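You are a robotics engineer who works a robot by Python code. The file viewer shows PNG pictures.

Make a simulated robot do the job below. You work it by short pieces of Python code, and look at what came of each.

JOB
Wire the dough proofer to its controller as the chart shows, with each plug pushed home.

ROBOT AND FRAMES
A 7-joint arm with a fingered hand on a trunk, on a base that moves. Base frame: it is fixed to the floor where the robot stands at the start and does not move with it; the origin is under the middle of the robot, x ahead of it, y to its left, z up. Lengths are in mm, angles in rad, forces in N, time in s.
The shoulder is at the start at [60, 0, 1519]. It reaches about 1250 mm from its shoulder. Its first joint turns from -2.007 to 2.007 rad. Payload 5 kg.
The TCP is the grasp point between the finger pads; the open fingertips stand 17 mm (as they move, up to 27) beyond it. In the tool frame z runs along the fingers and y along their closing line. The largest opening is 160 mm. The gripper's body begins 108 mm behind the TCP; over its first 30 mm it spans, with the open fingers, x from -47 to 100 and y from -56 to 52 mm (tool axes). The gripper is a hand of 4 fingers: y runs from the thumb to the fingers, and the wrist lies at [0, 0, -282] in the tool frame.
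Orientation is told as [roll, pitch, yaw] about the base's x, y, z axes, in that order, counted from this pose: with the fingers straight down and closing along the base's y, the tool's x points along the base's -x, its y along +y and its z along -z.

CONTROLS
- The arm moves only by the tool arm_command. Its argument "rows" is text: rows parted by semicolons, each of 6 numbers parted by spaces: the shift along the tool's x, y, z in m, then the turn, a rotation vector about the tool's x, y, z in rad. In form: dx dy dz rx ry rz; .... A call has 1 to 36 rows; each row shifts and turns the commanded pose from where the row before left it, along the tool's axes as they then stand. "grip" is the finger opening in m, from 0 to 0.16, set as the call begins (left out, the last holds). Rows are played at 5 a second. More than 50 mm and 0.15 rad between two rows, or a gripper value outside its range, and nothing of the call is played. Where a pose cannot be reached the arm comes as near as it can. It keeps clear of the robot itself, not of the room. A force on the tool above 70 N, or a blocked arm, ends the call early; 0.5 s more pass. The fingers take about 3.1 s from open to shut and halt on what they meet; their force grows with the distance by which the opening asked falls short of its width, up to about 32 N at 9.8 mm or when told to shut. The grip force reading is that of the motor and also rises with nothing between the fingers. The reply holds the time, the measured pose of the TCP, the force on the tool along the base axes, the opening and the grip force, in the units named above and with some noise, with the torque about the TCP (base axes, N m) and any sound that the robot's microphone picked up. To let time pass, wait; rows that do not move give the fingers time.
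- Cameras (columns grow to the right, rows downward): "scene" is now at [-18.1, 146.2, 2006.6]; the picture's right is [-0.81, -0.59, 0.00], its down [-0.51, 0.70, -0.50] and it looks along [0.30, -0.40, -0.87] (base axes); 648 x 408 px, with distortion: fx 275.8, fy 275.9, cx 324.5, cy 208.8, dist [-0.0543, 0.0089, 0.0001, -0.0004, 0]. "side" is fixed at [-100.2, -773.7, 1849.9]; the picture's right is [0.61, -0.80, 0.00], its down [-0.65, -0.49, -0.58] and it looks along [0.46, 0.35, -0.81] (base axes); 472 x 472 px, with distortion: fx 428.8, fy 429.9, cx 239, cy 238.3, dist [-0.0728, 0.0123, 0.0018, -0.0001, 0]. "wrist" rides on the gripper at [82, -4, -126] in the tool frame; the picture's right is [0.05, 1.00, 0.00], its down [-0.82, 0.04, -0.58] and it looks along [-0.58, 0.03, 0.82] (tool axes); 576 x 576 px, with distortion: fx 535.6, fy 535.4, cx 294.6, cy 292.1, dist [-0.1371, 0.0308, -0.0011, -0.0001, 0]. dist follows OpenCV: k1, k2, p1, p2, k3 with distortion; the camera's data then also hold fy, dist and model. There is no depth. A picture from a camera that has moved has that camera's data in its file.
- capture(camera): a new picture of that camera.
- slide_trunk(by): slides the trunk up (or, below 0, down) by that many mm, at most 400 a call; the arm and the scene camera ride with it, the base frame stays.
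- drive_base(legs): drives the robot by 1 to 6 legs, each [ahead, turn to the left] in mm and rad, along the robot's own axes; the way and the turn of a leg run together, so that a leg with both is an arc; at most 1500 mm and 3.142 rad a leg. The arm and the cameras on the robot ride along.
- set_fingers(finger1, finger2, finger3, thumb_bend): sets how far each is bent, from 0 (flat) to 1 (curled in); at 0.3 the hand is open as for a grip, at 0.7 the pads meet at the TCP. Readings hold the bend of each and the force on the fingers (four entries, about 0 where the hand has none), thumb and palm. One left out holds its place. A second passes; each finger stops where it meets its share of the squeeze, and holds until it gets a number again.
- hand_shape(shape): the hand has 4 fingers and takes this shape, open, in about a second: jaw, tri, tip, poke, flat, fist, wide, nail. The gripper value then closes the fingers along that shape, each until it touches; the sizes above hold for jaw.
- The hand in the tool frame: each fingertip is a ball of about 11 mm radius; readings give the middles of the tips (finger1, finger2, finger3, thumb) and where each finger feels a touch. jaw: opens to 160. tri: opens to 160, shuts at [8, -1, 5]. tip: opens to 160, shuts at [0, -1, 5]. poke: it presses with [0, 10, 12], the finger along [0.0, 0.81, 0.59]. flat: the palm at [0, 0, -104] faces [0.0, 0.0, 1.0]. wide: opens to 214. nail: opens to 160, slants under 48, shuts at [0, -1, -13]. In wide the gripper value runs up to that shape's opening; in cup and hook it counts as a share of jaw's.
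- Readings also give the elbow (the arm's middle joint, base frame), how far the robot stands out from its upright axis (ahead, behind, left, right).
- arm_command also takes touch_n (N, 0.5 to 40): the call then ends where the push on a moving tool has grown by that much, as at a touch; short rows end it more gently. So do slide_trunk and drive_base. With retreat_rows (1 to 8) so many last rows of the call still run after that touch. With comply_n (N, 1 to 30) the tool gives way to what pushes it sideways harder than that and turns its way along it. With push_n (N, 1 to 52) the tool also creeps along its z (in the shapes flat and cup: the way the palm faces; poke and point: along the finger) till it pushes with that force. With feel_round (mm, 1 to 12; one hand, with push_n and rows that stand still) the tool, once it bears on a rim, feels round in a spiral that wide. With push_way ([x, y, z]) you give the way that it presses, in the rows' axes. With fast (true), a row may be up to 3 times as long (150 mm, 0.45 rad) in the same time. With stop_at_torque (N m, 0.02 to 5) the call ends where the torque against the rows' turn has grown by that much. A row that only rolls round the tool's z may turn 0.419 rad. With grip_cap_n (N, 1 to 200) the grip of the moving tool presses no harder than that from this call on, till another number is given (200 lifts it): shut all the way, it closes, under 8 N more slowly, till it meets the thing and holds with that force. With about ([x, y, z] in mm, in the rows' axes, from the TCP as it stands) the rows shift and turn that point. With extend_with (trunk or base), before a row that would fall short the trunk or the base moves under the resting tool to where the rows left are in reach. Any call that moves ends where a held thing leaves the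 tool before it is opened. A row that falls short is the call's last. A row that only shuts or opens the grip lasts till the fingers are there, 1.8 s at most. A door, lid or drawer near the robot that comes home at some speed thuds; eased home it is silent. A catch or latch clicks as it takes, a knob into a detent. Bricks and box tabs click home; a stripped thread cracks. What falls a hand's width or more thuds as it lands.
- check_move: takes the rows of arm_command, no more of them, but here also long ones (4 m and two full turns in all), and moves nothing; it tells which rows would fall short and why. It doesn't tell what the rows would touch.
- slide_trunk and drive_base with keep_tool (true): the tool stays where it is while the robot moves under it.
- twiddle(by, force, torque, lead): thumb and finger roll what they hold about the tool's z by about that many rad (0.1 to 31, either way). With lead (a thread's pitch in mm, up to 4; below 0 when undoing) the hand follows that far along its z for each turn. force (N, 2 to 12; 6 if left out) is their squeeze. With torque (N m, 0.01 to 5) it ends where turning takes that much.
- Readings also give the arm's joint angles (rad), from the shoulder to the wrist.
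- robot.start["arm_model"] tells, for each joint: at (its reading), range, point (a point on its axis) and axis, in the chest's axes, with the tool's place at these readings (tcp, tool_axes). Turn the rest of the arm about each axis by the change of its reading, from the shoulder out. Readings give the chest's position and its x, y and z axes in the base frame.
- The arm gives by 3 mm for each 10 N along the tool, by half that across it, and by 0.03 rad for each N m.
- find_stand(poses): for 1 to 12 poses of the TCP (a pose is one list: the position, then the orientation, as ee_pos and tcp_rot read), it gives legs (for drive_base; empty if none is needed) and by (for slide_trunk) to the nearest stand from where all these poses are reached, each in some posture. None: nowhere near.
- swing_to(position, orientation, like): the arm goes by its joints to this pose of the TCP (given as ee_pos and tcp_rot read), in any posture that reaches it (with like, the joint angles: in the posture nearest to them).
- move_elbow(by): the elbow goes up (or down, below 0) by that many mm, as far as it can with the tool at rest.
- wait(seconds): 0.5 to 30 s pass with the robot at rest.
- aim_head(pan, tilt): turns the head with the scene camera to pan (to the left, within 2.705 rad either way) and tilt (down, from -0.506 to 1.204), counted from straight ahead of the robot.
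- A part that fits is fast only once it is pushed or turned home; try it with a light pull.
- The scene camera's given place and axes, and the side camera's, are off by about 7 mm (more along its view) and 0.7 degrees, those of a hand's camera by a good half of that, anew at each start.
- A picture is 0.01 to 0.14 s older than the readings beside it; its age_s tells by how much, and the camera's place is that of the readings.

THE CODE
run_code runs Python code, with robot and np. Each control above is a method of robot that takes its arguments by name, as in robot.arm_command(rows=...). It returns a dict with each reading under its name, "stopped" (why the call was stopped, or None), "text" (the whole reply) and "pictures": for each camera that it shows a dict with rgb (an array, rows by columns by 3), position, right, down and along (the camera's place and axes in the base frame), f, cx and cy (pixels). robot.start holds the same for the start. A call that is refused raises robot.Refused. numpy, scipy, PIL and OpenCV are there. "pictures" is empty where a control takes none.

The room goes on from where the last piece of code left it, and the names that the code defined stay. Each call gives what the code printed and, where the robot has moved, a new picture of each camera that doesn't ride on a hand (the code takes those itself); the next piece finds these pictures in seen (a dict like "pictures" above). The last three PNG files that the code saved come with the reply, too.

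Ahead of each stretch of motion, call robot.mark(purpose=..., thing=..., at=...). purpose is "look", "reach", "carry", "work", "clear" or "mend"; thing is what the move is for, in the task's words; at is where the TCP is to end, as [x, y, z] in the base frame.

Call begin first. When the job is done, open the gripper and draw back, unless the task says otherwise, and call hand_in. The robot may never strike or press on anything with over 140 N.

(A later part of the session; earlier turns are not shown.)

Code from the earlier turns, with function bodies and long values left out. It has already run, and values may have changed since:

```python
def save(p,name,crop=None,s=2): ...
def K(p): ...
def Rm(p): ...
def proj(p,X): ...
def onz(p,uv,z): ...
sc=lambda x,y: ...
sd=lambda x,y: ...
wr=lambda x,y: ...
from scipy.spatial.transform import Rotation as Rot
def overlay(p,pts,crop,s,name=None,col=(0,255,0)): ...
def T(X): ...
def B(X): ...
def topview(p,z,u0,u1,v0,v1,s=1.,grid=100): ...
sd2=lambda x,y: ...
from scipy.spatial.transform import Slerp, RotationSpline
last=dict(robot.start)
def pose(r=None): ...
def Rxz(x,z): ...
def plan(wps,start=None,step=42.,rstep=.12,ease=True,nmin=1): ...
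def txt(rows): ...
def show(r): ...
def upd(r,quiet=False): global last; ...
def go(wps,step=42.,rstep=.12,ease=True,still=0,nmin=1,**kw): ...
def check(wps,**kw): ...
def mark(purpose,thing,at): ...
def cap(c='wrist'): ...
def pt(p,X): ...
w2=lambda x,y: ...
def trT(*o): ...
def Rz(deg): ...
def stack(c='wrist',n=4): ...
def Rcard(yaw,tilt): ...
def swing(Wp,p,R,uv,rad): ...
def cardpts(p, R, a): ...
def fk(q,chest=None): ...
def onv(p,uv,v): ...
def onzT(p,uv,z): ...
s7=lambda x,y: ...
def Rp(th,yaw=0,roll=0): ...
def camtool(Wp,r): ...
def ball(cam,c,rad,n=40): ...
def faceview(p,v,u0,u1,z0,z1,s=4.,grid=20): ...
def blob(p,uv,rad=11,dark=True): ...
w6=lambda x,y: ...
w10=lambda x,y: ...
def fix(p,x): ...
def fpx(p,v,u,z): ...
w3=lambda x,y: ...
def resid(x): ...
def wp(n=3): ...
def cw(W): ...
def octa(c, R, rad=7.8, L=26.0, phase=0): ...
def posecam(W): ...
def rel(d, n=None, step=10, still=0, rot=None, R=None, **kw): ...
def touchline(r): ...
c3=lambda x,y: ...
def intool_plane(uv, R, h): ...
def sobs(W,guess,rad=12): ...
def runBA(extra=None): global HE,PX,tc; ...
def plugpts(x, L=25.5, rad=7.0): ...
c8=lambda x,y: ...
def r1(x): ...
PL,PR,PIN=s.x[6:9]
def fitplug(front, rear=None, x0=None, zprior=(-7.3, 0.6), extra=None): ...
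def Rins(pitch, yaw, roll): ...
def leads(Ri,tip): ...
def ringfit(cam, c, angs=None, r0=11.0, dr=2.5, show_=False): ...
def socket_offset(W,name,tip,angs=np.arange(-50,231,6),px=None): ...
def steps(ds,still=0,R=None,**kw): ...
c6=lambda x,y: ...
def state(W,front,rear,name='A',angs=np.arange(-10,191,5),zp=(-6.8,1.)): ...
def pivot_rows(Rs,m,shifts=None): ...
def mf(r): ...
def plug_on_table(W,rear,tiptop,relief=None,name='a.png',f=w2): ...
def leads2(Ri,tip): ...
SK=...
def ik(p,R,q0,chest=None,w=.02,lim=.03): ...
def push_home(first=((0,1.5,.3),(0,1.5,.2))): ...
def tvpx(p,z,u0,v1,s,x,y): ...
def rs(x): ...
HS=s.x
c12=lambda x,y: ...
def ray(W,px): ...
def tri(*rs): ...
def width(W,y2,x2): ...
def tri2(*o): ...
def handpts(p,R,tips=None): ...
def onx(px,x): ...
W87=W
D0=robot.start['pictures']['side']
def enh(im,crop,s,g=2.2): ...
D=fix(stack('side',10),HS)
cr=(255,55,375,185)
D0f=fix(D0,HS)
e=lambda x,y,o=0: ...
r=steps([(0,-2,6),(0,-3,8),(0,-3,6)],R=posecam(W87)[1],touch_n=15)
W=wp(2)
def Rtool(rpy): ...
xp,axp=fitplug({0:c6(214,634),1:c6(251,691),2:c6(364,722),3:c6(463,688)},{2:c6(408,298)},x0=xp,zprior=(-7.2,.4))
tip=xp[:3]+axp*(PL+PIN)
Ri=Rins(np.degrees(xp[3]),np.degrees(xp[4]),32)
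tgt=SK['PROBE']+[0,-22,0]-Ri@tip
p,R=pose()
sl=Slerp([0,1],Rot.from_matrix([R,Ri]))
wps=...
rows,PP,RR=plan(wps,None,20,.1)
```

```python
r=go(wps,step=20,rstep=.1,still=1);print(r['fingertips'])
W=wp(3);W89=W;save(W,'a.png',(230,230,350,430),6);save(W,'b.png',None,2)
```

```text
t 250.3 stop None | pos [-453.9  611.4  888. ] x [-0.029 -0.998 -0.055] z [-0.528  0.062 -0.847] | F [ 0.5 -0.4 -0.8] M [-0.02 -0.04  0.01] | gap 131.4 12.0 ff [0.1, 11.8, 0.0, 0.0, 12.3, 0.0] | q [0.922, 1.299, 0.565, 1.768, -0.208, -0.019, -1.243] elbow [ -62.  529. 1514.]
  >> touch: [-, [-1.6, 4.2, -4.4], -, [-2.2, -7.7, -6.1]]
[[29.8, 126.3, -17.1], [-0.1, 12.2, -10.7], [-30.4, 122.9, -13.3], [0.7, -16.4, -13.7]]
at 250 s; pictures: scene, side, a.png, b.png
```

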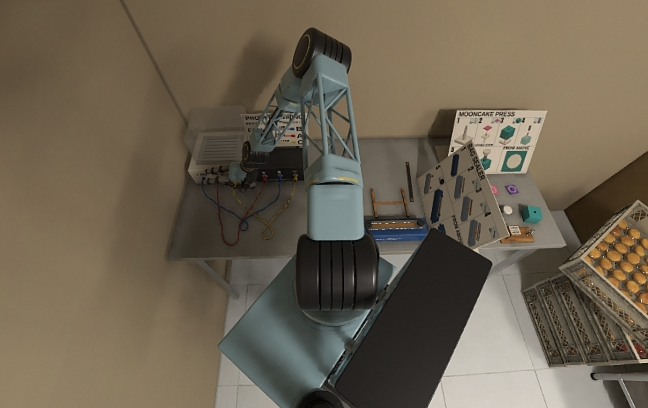

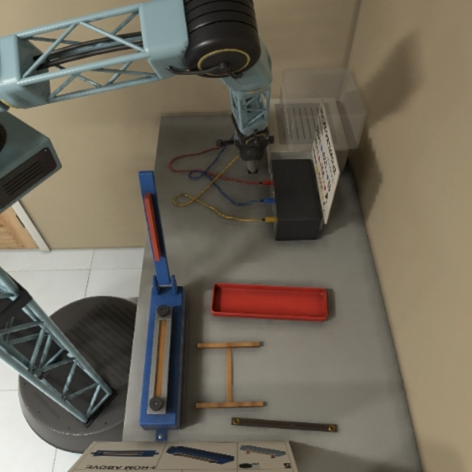

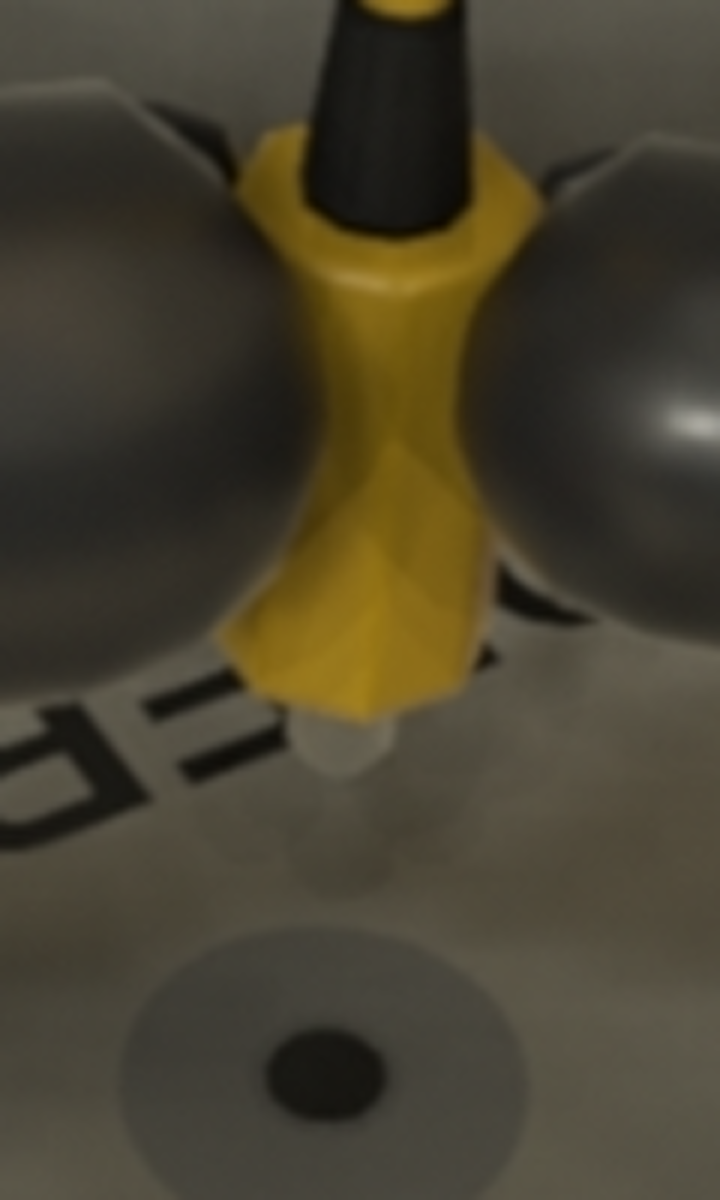

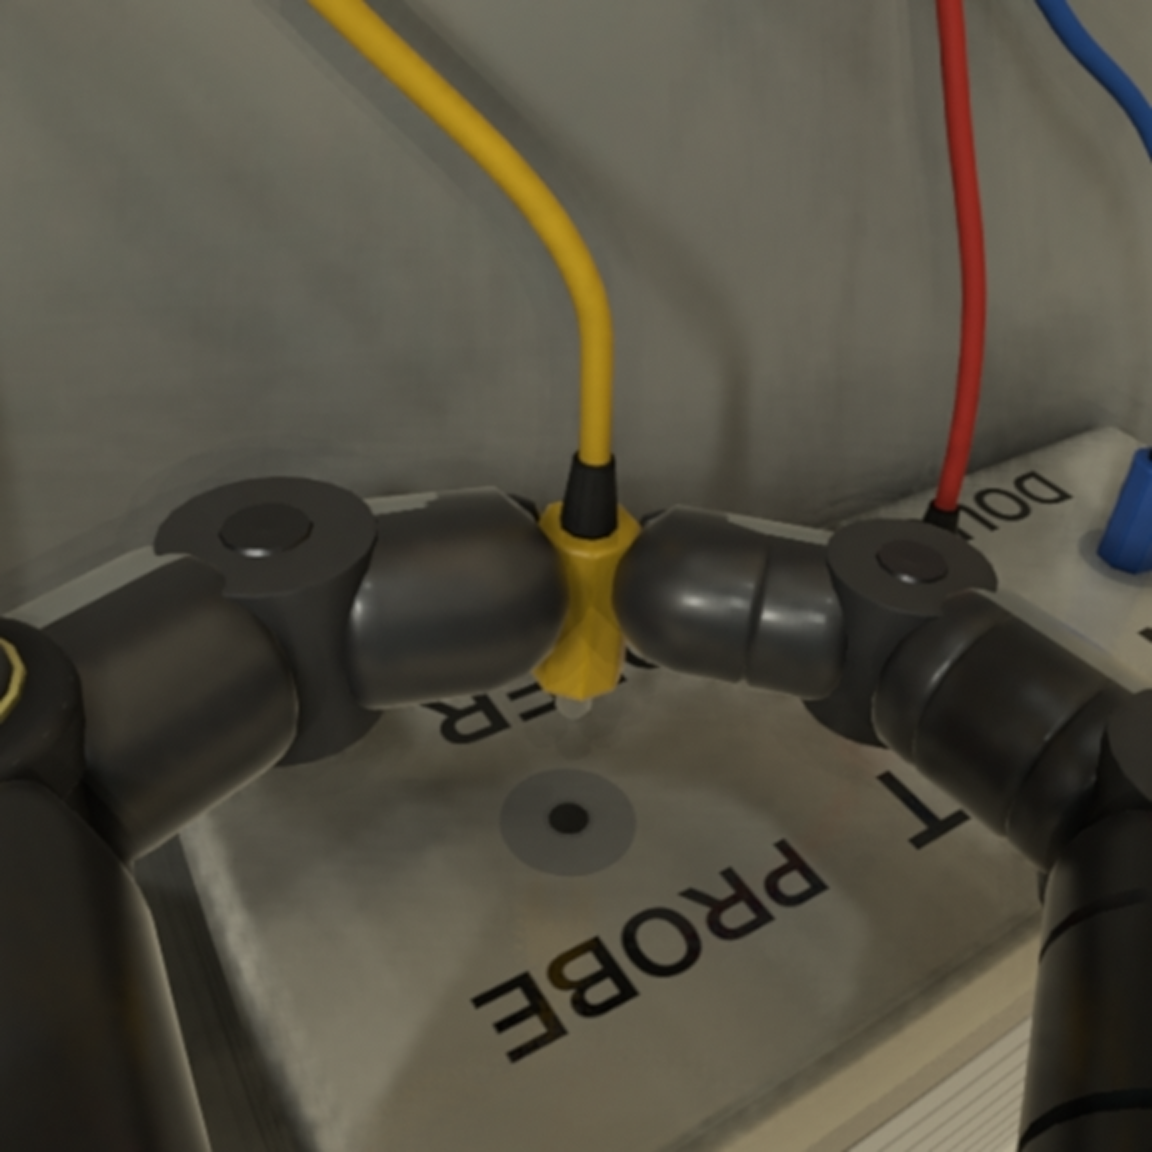

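```python
xp,axp=fitplug({1:c6(254,695),2:c6(366,724),3:c6(464,690)},{2:c6(405,293)},x0=xp,zprior=(-7.2,.4))
tip=xp[:3]+axp*(PL+PIN);print(np.degrees(posecam(W89)[1]@axp))
d=socket_offset(W89,'PROBE',tip,np.arange(0,360,6),px=w2(568,821))
leads2(posecam(W89)[1],tip)
```

```text
rear [ 8.099 -1.017 -7.786] pitch/yaw/roll [ 4.554 -0.898 -6.363] tip [-26.044  -1.554  -5.067] cost 0.5 sd [0.348 0.22  0.455 0.01  0.007 0.025]
[-0.044 57.286 -1.205]
socket [-446.801  658.327  895.301] ring 11.03 tip [-447.857  635.021  892.913] offset [ 1.056 23.305  2.388] (plane-based [ 0.887 23.679  2.143] )
f3 tip    side  -102  beyond face  20.9  height   77
f3        side   -46  beyond face  18.6  height   89
f3        side   -12  beyond face  17.3  height   96
mcp       side    21  beyond face  17.5  height  102
palm      side    39  beyond face  22.0  height  103
palm      side    73  beyond face  22.2  height   82
palm      side    76  beyond face  22.7  height  125
thumb ip  side    39  beyond face  -5.5  height   -9
thumb mcp side    78  beyond face  -5.6  height   -0
at 250 s; pictures: none, as the robot has not moved
```

```python
mark('work','yellow plug into socket PROBE',(-452,643,890))
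dd=d-[0,3,0]
r=steps([dd*np.array([.3,.2,.3]),dd*np.array([.4,.25,.4]),dd*np.array([.2,.25,.2]),dd*np.array([.1,.2,.1]),dd*np.array([0,.1,0])],touch_n=6,still=1)
W=wp(3);W90=W;save(W,'a.png',(230,230,350,430),6)
d=socket_offset(W90,'PROBE',tip,np.arange(-35,215,5))
```

```text
t 251.7 stop None | pos [-452.9  630.9  890.1] x [-0.03  -0.998 -0.064] z [-0.528  0.07  -0.847] | F [-0.5 -0.6 -0.2] M [-0.01  0.01 -0.02] | gap 131.4 11.7 ff [0.1, 11.8, 0.0, 0.1, 12.3, 0.1] | q [0.929, 1.306, 0.571, 1.726, -0.218, 0.014, -1.244] elbow [ -55.  530. 1510.]
  >> touch: [-, [-0.1, 4.0, -4.9], -, [-1.6, -8.0, -6.5]]
socket [-446.159  658.394  895.209] ring 11.029 tip [-446.193  655.406  894.894] offset [0.034 2.988 0.315] (plane-based [-0.131  3.294  0.078] )
at 252 s; pictures: scene, side, a.png
```

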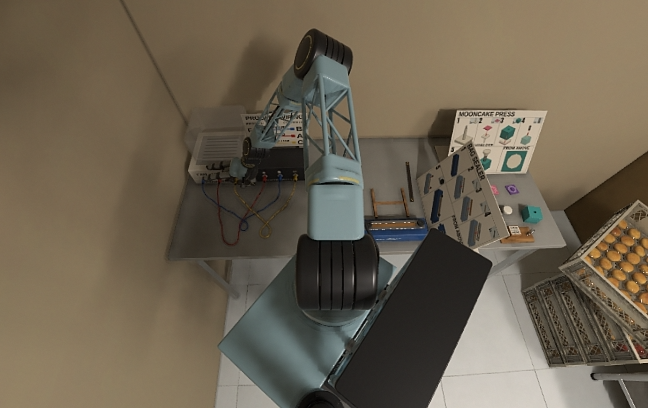

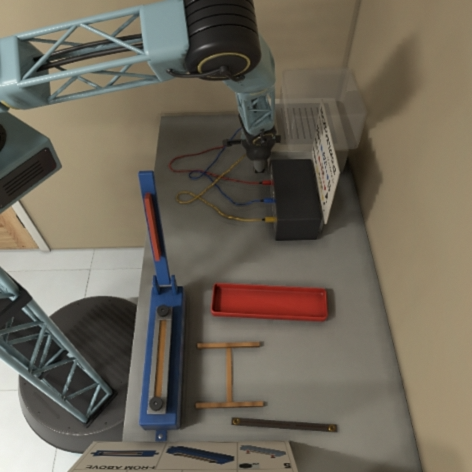

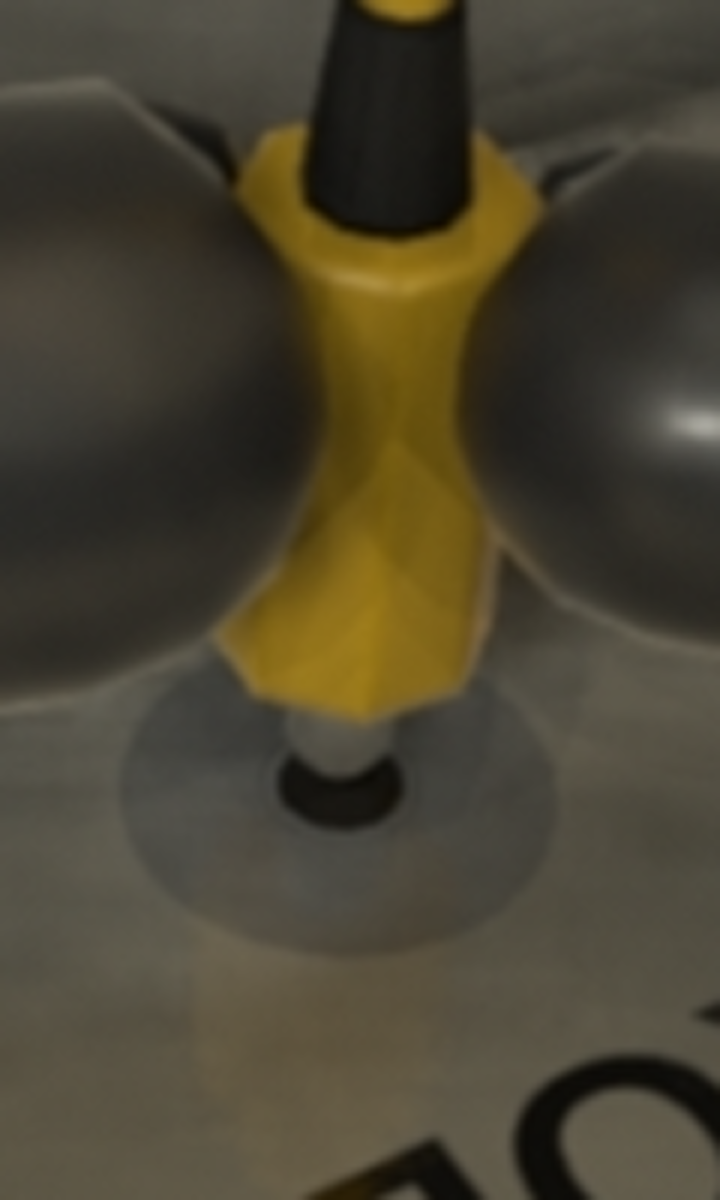

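```python
r=steps([(0,1.2,.15),(0,1.2,.1)]+[(0,1.2,0)]*5,touch_n=3.5)
W=wp(3);W91=W;save(W,'c.png',(230,230,350,430),6)
d=socket_offset(W91,'PROBE',tip,np.arange(-10,191,5))
if d[1]<-0.7 and abs(d[0])<.9 and abs(d[2])<.9:
    snap=push_home(first=((0,1.5,0),(0,1.5,0)));print(snap)
```

```text
t 253.3 stop stopped in row 5: the force on the tool changed by as much as was asked; the commanded pose now lies on the row's line, as far along as the tool got | pos [-452.6  633.9  890.3] x [-0.03  -0.997 -0.065] z [-0.528  0.071 -0.847] | F [ 0.1 -0.8  1.2] M [ 0.02 -0.01  0.01] | gap 131.4 13.1 ff [0.1, 13.0, 0.1, 0.0, 13.6, 0.0] | q [0.929, 1.307, 0.572, 1.723, -0.22, 0.017, -1.246] elbow [ -55.  529. 1511.]
  >> touch: [-, [-0.5, 4.8, -5.7], -, [0.4, -7.7, -4.5]]
socket [-446.243  657.366  896.703] ring 11.128 tip [-446.334  657.816  896.116] offset [ 0.09  -0.45   0.587] (plane-based [-0.643  0.884 -0.473] )
at 253 s; pictures: scene, side, c.png
```

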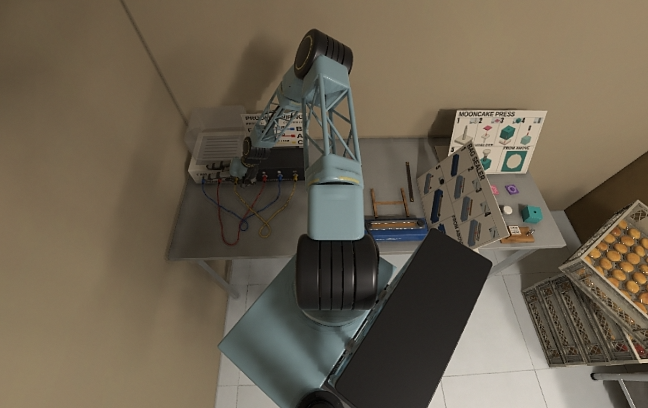

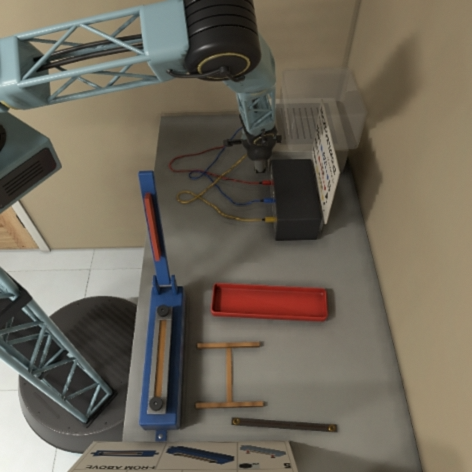

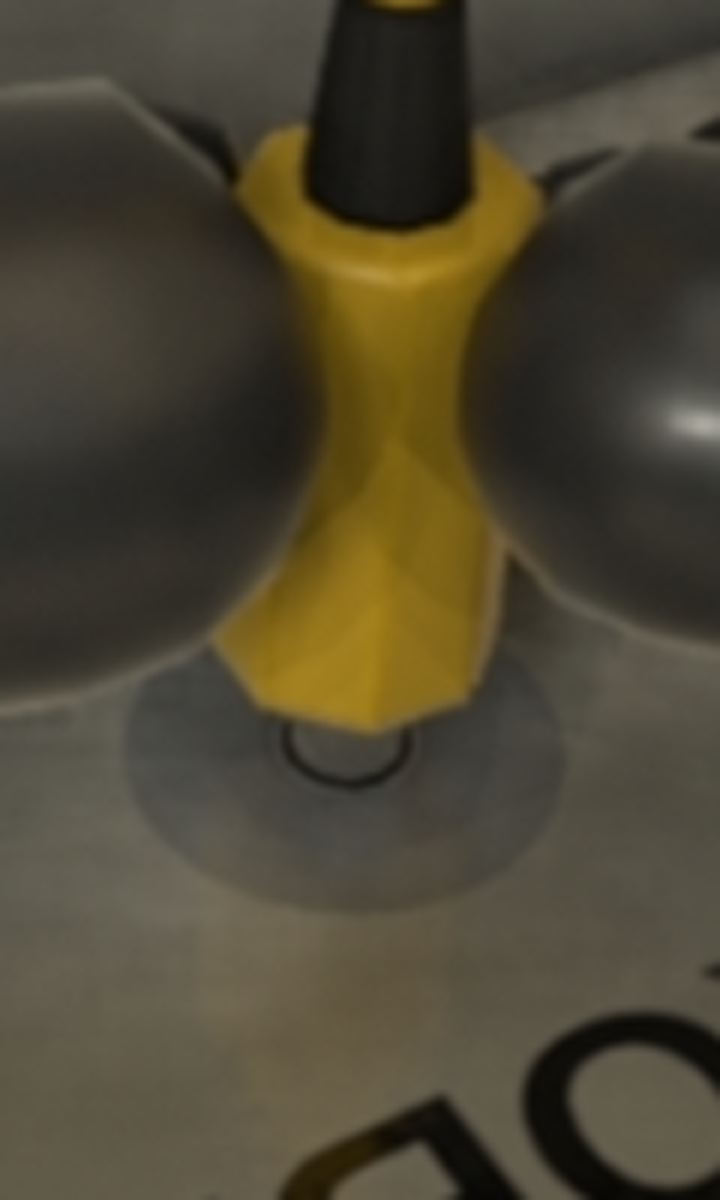

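```python
r=steps([(-.15,1.5,.4),(-.1,1.5,.3)]+[(0,1.5,0)]*9,touch_n=19,still=2);print('mean',mf(r))
snap='snap' in r['text'];Wa=wp(2)
if snap:
    f=-(mf(r)[1] if mf(r) is not None else T(r['ft_force'])[1]);back=.55*f+1.8
    r=steps([(0,-back/5,0)]*5,still=3);print('pull mean',mf(r))
Wb=wp(2);save(Wa,'a.png',(230,230,350,430),5);save(Wb,'b.png',(230,230,350,430),5)
```

```text
t 256.0 stop None | pos [-452.4  645.5  892.5] x [-0.03  -0.998 -0.061] z [-0.529  0.067 -0.846] | F [  2.3 -11.4  -0.3] M [ 0.05  0.01 -0.06] | gap 131.7 14.5 ff [0.0, 12.8, 0.0, 0.0, 16.1, 0.1] | q [0.934, 1.314, 0.579, 1.688, -0.223, 0.052, -1.246] elbow [ -52.  529. 1507.]
  >> touch: [-, [0.8, 4.9, -3.2], -, [-1.6, -8.3, -4.4]]
mean [  2.8 -10.9   0.1]
at 256 s; pictures: scene, side, a.png, b.png
```

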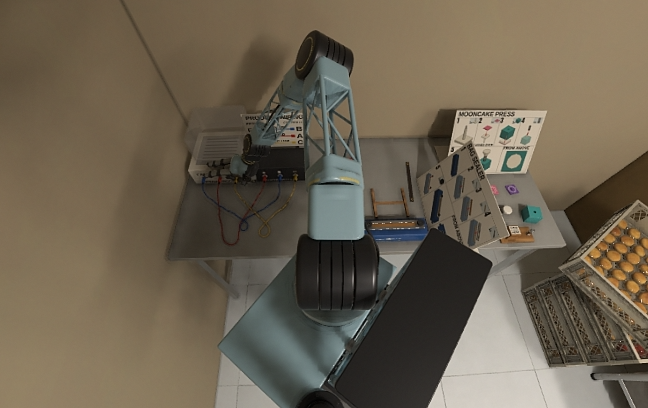

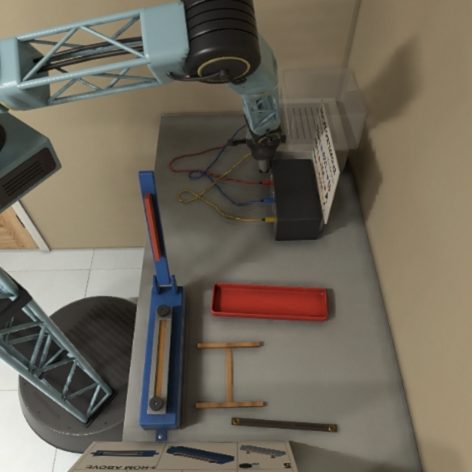

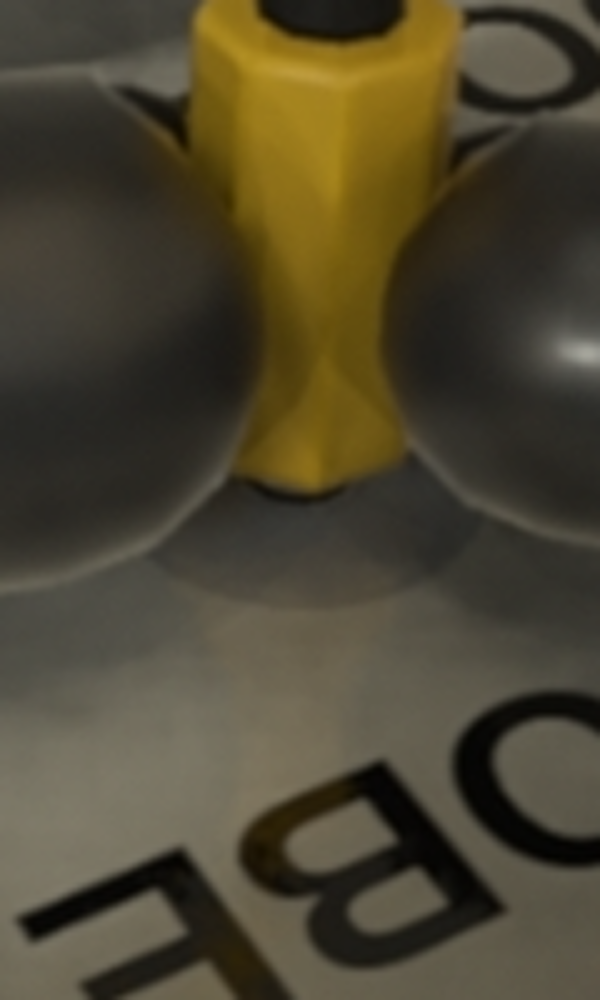

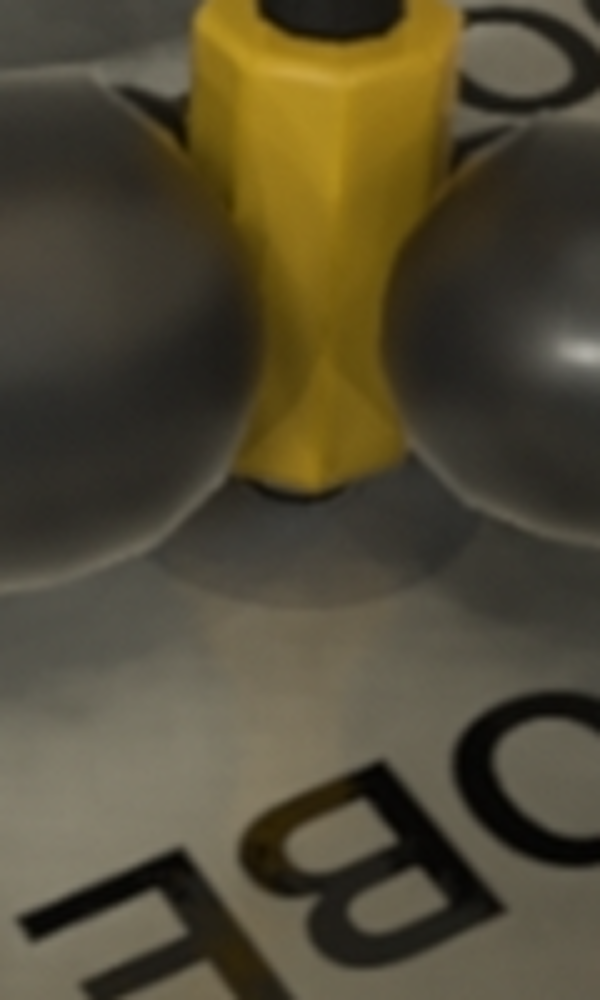

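```python
W92=Wb;save(W92,'a.png',(230,170,350,370),6)
c5=lambda x,y:(230+(x+.5)/5-.5,230+(y+.5)/5-.5)
xq,axq=fitplug({2:c5(312,493),3:c5(407,458)},{1:c5(243,62),2:c5(342,88),3:c5(438,58)},x0=xp+[9,0,0,0,0,0],zprior=(-6.8,.8))
p,R=posecam(W92);print('axis deg',np.degrees(R@axq),'rear',p+R@xq[:3],'tcp',p)
d=socket_offset(W92,'PROBE',xq[:3]+axq*(PL+PIN),np.arange(55,135,3))
print(last['fingertips'])
```

```text
rear [16.573 -1.237 -7.311] pitch/yaw/roll [ 2.012 -0.031 -6.682] tip [-17.662  -1.256  -6.108] cost 7.7 sd [0.588 0.189 0.911 0.014 0.005 0.031]
axis deg [ 0.607 57.263  1.667] rear [-447.215  628.027  894.416] tcp [-451.66   645.032  889.868]
socket [-448.361  660.751  893.29 ] ring 10.784 tip [-446.852  662.263  895.412] offset [-1.509 -1.512 -2.122] (plane-based [-0.244 -3.563 -0.285] )
[[29.8, 126.3, -17.1], [-0.1, 12.2, -10.7], [-30.4, 122.9, -13.3], [0.2, -16.5, -14.4]]
at 256 s; pictures: a.png
```

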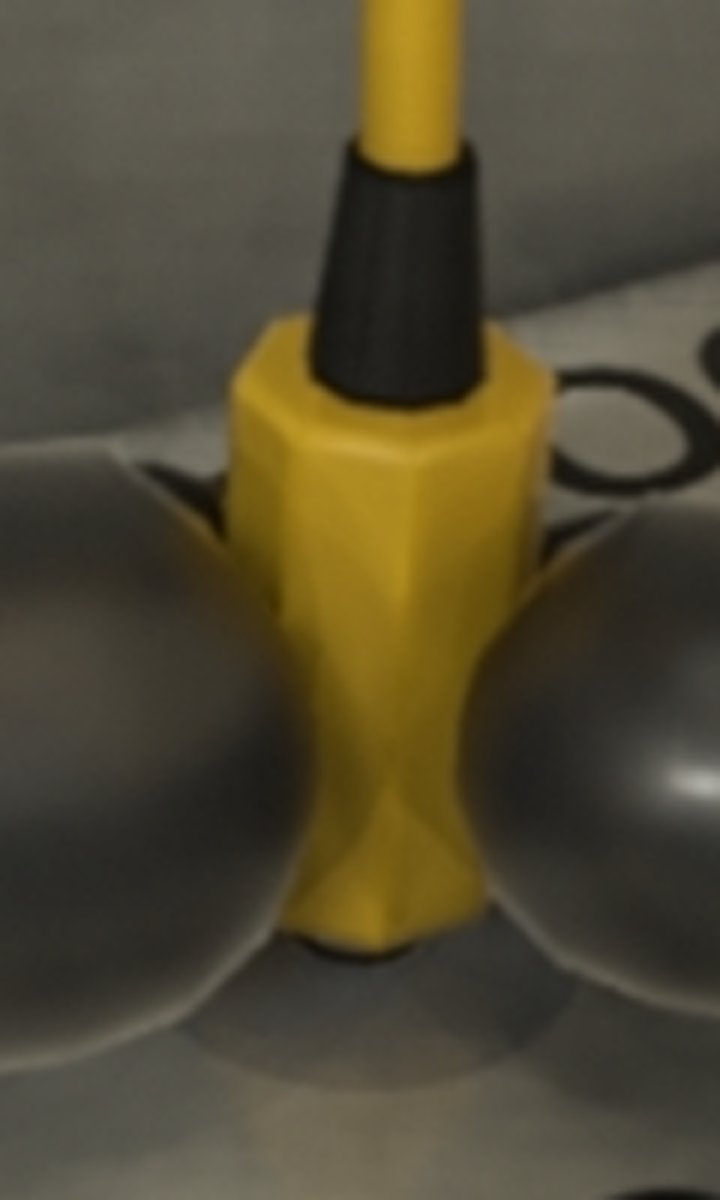

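```python
mark('mend','yellow plug part way into socket PROBE: new hold behind it',(-452,619,890))
r=steps([(.2,-2.2,0),(.2,-2,0),(.1,-1.6,0)],still=2);print(mf(r))
r=steps([],grip=0.0135,still=1);print(r['fingertips'])
Wa=wp(2);save(Wa,'a.png',(230,170,350,370),5)
```

```text
t 257.1 stop None | pos [-452.1  645.3  892.5] x [-0.03  -0.997 -0.065] z [-0.527  0.071 -0.847] | F [-0.7  1.1  1.4] M [-0.02 -0.01 -0.03] | gap 131.7 14.0 ff [0.0, 13.7, 0.1, 0.0, 13.9, 0.1] | q [0.934, 1.312, 0.578, 1.695, -0.225, 0.044, -1.246] elbow [ -55.  528. 1508.]
  >> touch: [-, [-1.2, 4.8, -4.8], -, [-0.3, -7.5, -4.8]]
[-0.4  1.   0.8]
t 258.6 stop None | pos [-453.1  644.2  890.7] x [-0.03  -0.997 -0.065] z [-0.527  0.071 -0.847] | F [-0.1 -0.6  0. ] M [-0.04  0.01  0.01] | gap 13.3 0.1 ff [0.1, 0.0, 0.0, 0.0, 0.0, 0.0] | q [0.934, 1.314, 0.578, 1.695, -0.225, 0.042, -1.246] elbow [ -55.  528. 1508.]
[[30.0, 124.9, -14.5], [-0.1, 17.5, -11.4], [-29.5, 121.7, -12.7], [-0.9, -20.1, -14.1]]
at 259 s; pictures: scene, side, a.png
```

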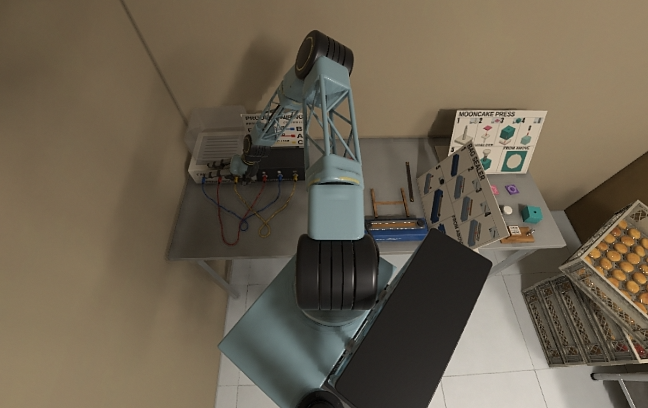

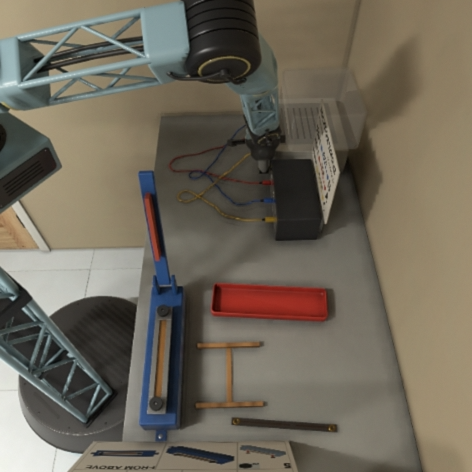

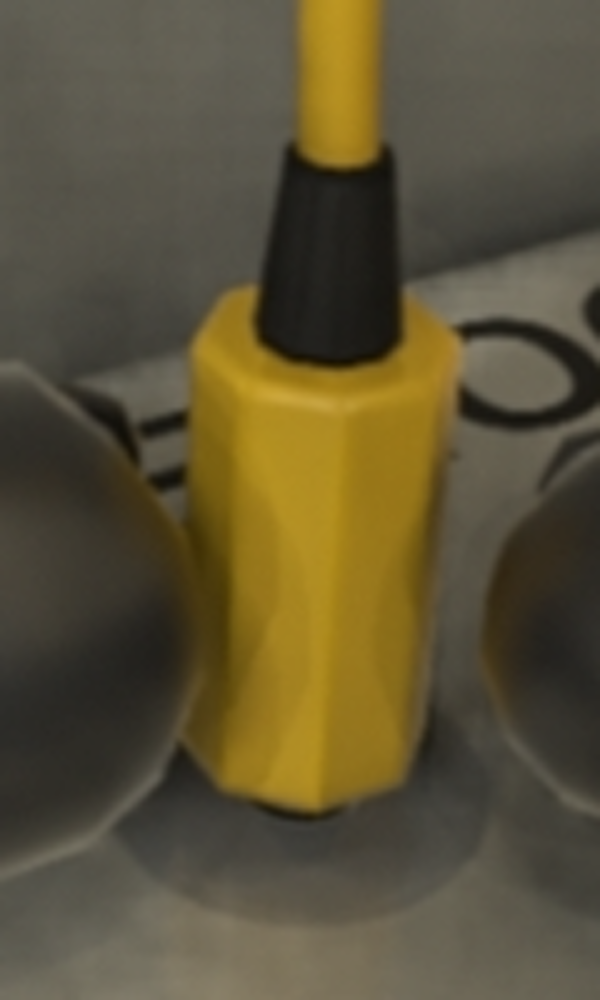

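```python
p,R=pose();y_,z_=R[:,1],R[:,2]
r=steps([np.array([0,-3,0])-y_*.7,(0,-6,0),(0,-7,0),np.array([0,-6,0])+z_*1.0+y_*.3,np.array([0,-3.2,0])+z_*1.7+y_*.4],still=1)
W=wp(2);W93=W;save(W,'a.png',(230,230,350,430),6);print(posecam(W)[0])
```

```text
t 260.2 stop None | pos [-452.4  618.2  887.3] x [-0.03  -0.997 -0.065] z [-0.527  0.071 -0.847] | F [ 0.5  0.1 -0.7] M [0.03 0.   0.04] | gap 13.3 0.1 ff [0.1, 0.0, 0.1, 0.0, 0.1, 0.1] | q [0.922, 1.302, 0.564, 1.754, -0.222, -0.016, -1.236] elbow [ -58.  529. 1514.]
[-452.482  617.775  886.77 ]
at 260 s; pictures: scene, side, a.png
```

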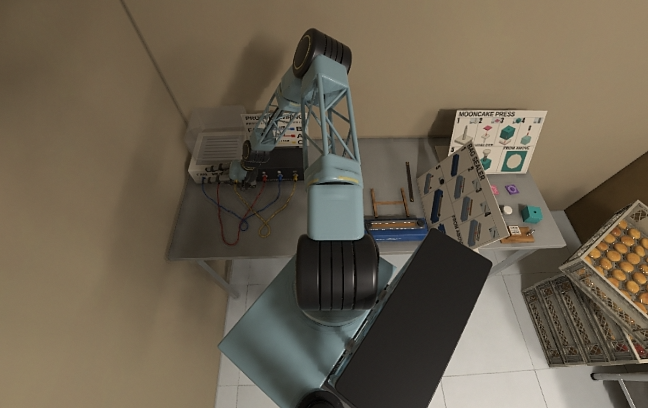

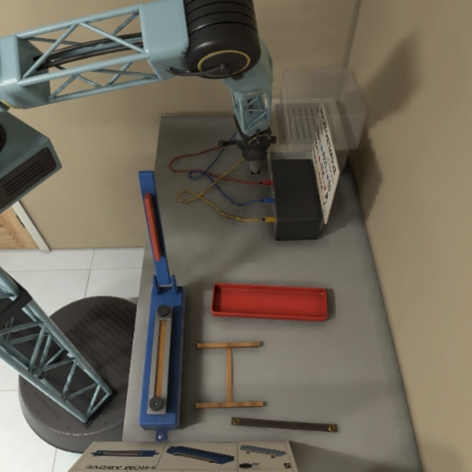

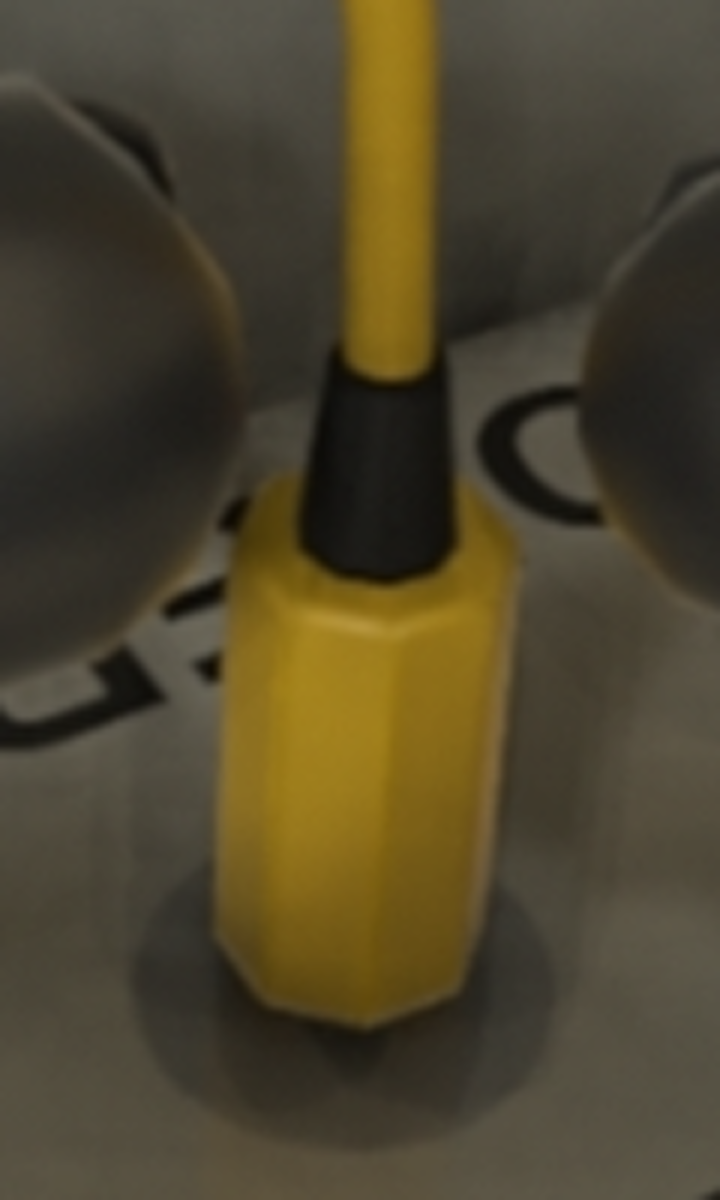

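```python
r=steps([(0,1,0)],grip=0.001,grip_cap_n=32,still=2);print(r['fingertips'],mf(r))
W=wp(2);W94=W;save(W,'a.png',(230,230,350,430),6);print(posecam(W)[0])
```

```text
t 261.2 stop None | pos [-452.8  620.1  889.5] x [-0.03  -0.997 -0.065] z [-0.527  0.071 -0.847] | F [ 0.3 -0.4  0.8] M [-0.04  0.   -0.03] | gap 0.0 4.9 ff [0.1, 3.7, 0.0, 0.1, 3.0, 0.0] | q [0.922, 1.302, 0.565, 1.752, -0.222, -0.012, -1.234] elbow [ -58.  529. 1514.]
  >> touch: [-, [-1.4, 0.2, -7.6], -, [-1.0, -3.2, -7.8]]
[[30.2, 123.4, -14.2], [0.2, 8.2, -12.0], [-29.6, 123.3, -13.9], [-0.1, -14.1, -13.5]] [0.  0.1 0.3]
[-453.16   619.812  888.406]
at 261 s; pictures: scene, side, a.png
```

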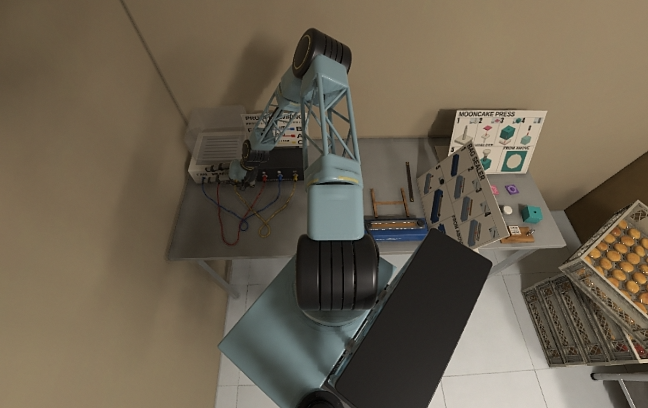

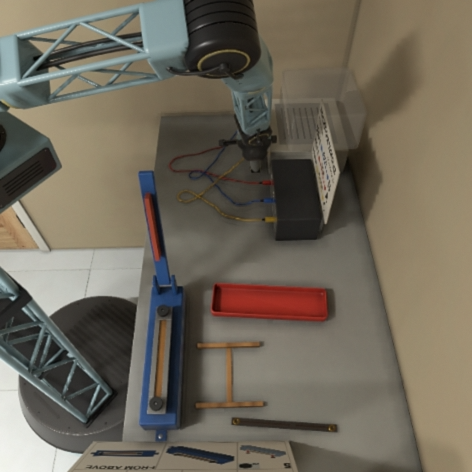

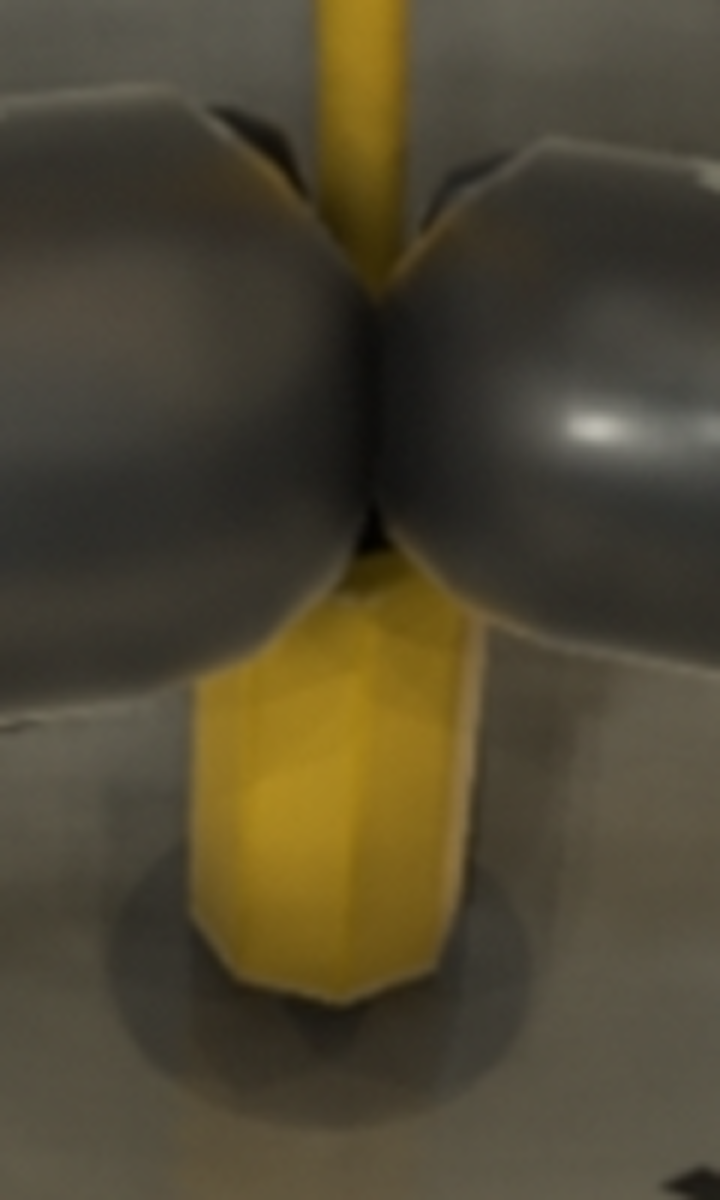

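```python
mark('work','yellow plug into socket PROBE',(-453,627,888))
r=steps([(0,1.5,-.2),(0,1.5,-.2)]+[(0,1.5,0)]*9,touch_n=19,still=2);print('mean',mf(r),r['fingertips'])
W=wp(2);W95=W;save(W,'a.png',(230,230,350,430),6);print(posecam(W)[0])
```

```text
t 263.9 stop stopped in row 11: the force on the tool changed by as much as was asked; the commanded pose now lies on the row's line, as far along as the tool got | pos [-454.4  624.   886.8] x [-0.024 -0.998 -0.065] z [-0.531  0.068 -0.844] | F [-0.6 -5.7  3.1] M [0.19 0.09 0.27] | gap 0.0 22.7 ff [0.0, 20.2, 3.0, 0.0, 24.2, 0.0] | q [0.929, 1.311, 0.572, 1.737, -0.232, 0.002, -1.239] elbow [ -54.  532. 1507.]
  >> touch: [-, [-4.2, -0.2, -3.9], [-38.4, 109.6, -2.5], [-3.5, -5.3, -5.8]]
mean None [[30.2, 106.2, -0.6], [-0.1, 7.0, -11.1], [-30.4, 110.9, -5.0], [0.3, -13.1, -14.6]]
[-454.118  623.253  887.184]
at 264 s; pictures: scene, side, a.png
```

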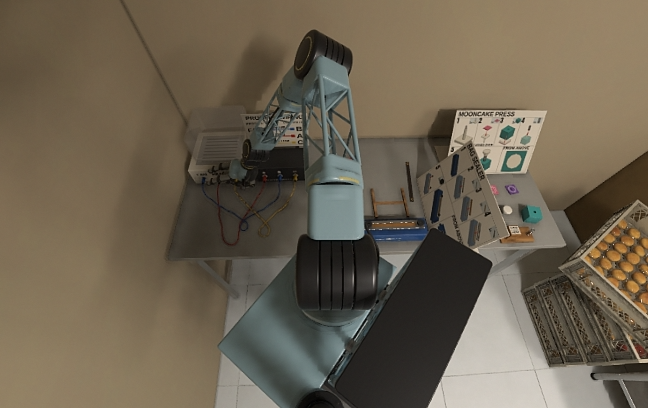

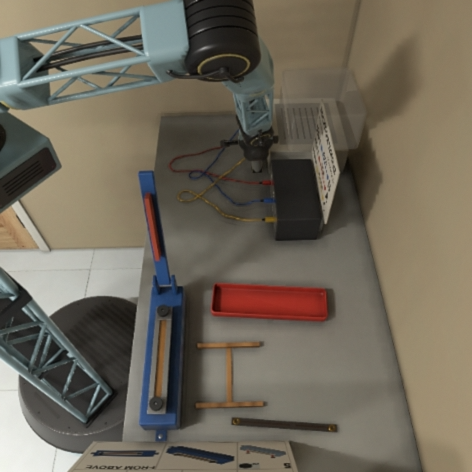

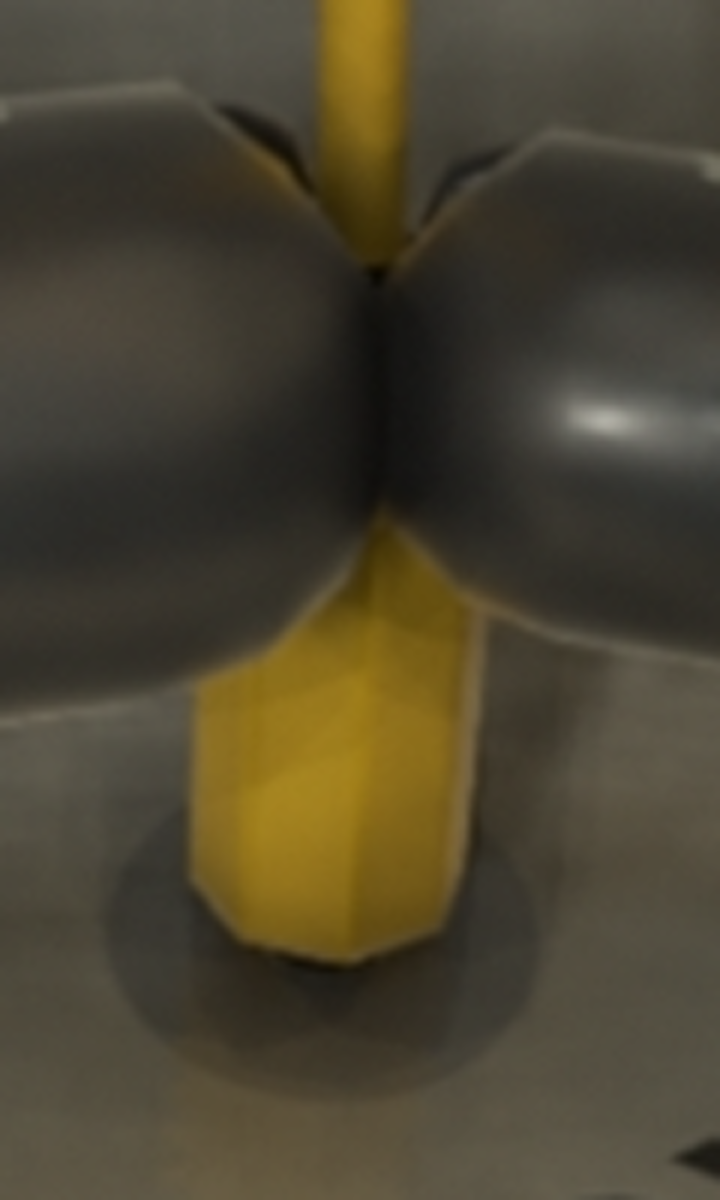

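```python
print(last['text'])
for Wk,fr,re_,x0_ in[(W93,{0:(217,935),1:(268,1005),2:(367,1029),3:(459,992)},{1:(283,610),2:(388,638),3:(487,598)},[-10,-1,-9,.05,0,-.1]),(W95,{0:(190,876),1:(243,943),2:(349,965),3:(444,928)},None,[-5,-1,-8,.05,0,-.1])]:
    xq,axq=fitplug({k:c6(*v) for k,v in fr.items()},{k:c6(*v) for k,v in re_.items()} if re_ else None,x0=x0_,zprior=(-8.,3))
    p,R=posecam(Wk);print('axis deg',np.degrees(R@axq),'rear',p+R@xq[:3],'front',p+R@(xq[:3]+axq*PL),'tcp',p)
    d=socket_offset(Wk,'PROBE',xq[:3]+axq*PL,np.arange(-15,196,4))
D=fix(stack('side',8),HS);save(D,'a.png',(225,110,305,200),10)
S=stack('scene',8);save(S,'b.png',(190,150,290,210),10)
```

```text
time: 263.9
ee_pos: [744.8, -202.9, 886.8]
tcp_rot: [0.562, -0.065, -0.919]
ft_force: [-3.1, 4.8, 3.1]
ft_torque: [-0.09, -0.19, 0.27]
finger_gap: 0.0
finger_force: 22.7
shape: nail
bend: [0.18, 0.75, 0.14, 0.86]
finger forces: [0.0, 20.2, 3.0, 0.0, 24.2, 0.0]
fingertips: [[30.2, 106.2, -0.6], [-0.1, 7.0, -11.1], [-30.4, 110.9, -5.0], [0.3, -13.1, -14.6]]
touch: [-, [-4.2, -0.2, -3.9], [-38.4, 109.6, -2.5], [-3.5, -5.3, -5.8]]
joint angles: [0.929, 1.311, 0.572, 1.737, -0.232, 0.002, -1.239]
elbow: [374.9, -380.9, 1507.4]
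joints allow a turn about the tool's z of: [6.283, -4.363]
trunk travel left (down, up): [-771.0, 219.0]
robot x, y, heading: [0.0, -2.3, -0.002]
stands out: [849.0, 310.0, 350.0, 471.0]
chest position: [-0.4, 0.2, 1416.3]
chest axes: [[1.0, 0.0025, 0.0002], [-0.0025, 1.0, -0.0001], [-0.0002, 0.0001, 1.0]]
head pan, tilt: [-0.941, 1.045]
stops so far: 1, the hardest at 75 N
stopped in row 11: the force on the tool changed by as much as was asked; the commanded pose now lies on the row's line, as far along as the tool got
rear [-13.86   -0.537  -4.255] pitch/yaw/roll [-1.16   0.66  -6.861] tip [-48.106  -0.142  -4.949] cost 4.4 sd [1.201 0.147 1.363 0.013 0.005 0.017]
axis deg [ 1.694 57.042  5.126] rear [-449.375  631.301  890.999] front [-448.62   656.725  893.283] tcp [-452.482  617.775  886.77 ]
socket [-447.023  657.764  895.131] ring 11.079 tip [-448.62   656.725  893.283] offset [1.597 1.039 1.848] (plane-based [1.146 1.975 1.212] )
rear [-7.037 -2.114 -6.753] pitch/yaw/roll [-0.722  1.042 -8.113] tip [-41.284  -1.491  -7.185] cost 0.2 sd [1.683 0.922 1.616 0.052 0.04  0.034]
axis deg [ 0.69  57.079  4.936] rear [-448.574  629.861  892.204] front [-448.266  655.301  894.404] tcp [-454.118  623.253  887.184]
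socket [-447.444  658.46   895.482] ring 11.021 tip [-448.266  655.301  894.404] offset [0.822 3.159 1.079] (plane-based [0.701 3.399 0.909] )
at 264 s; pictures: a.png, b.png
```

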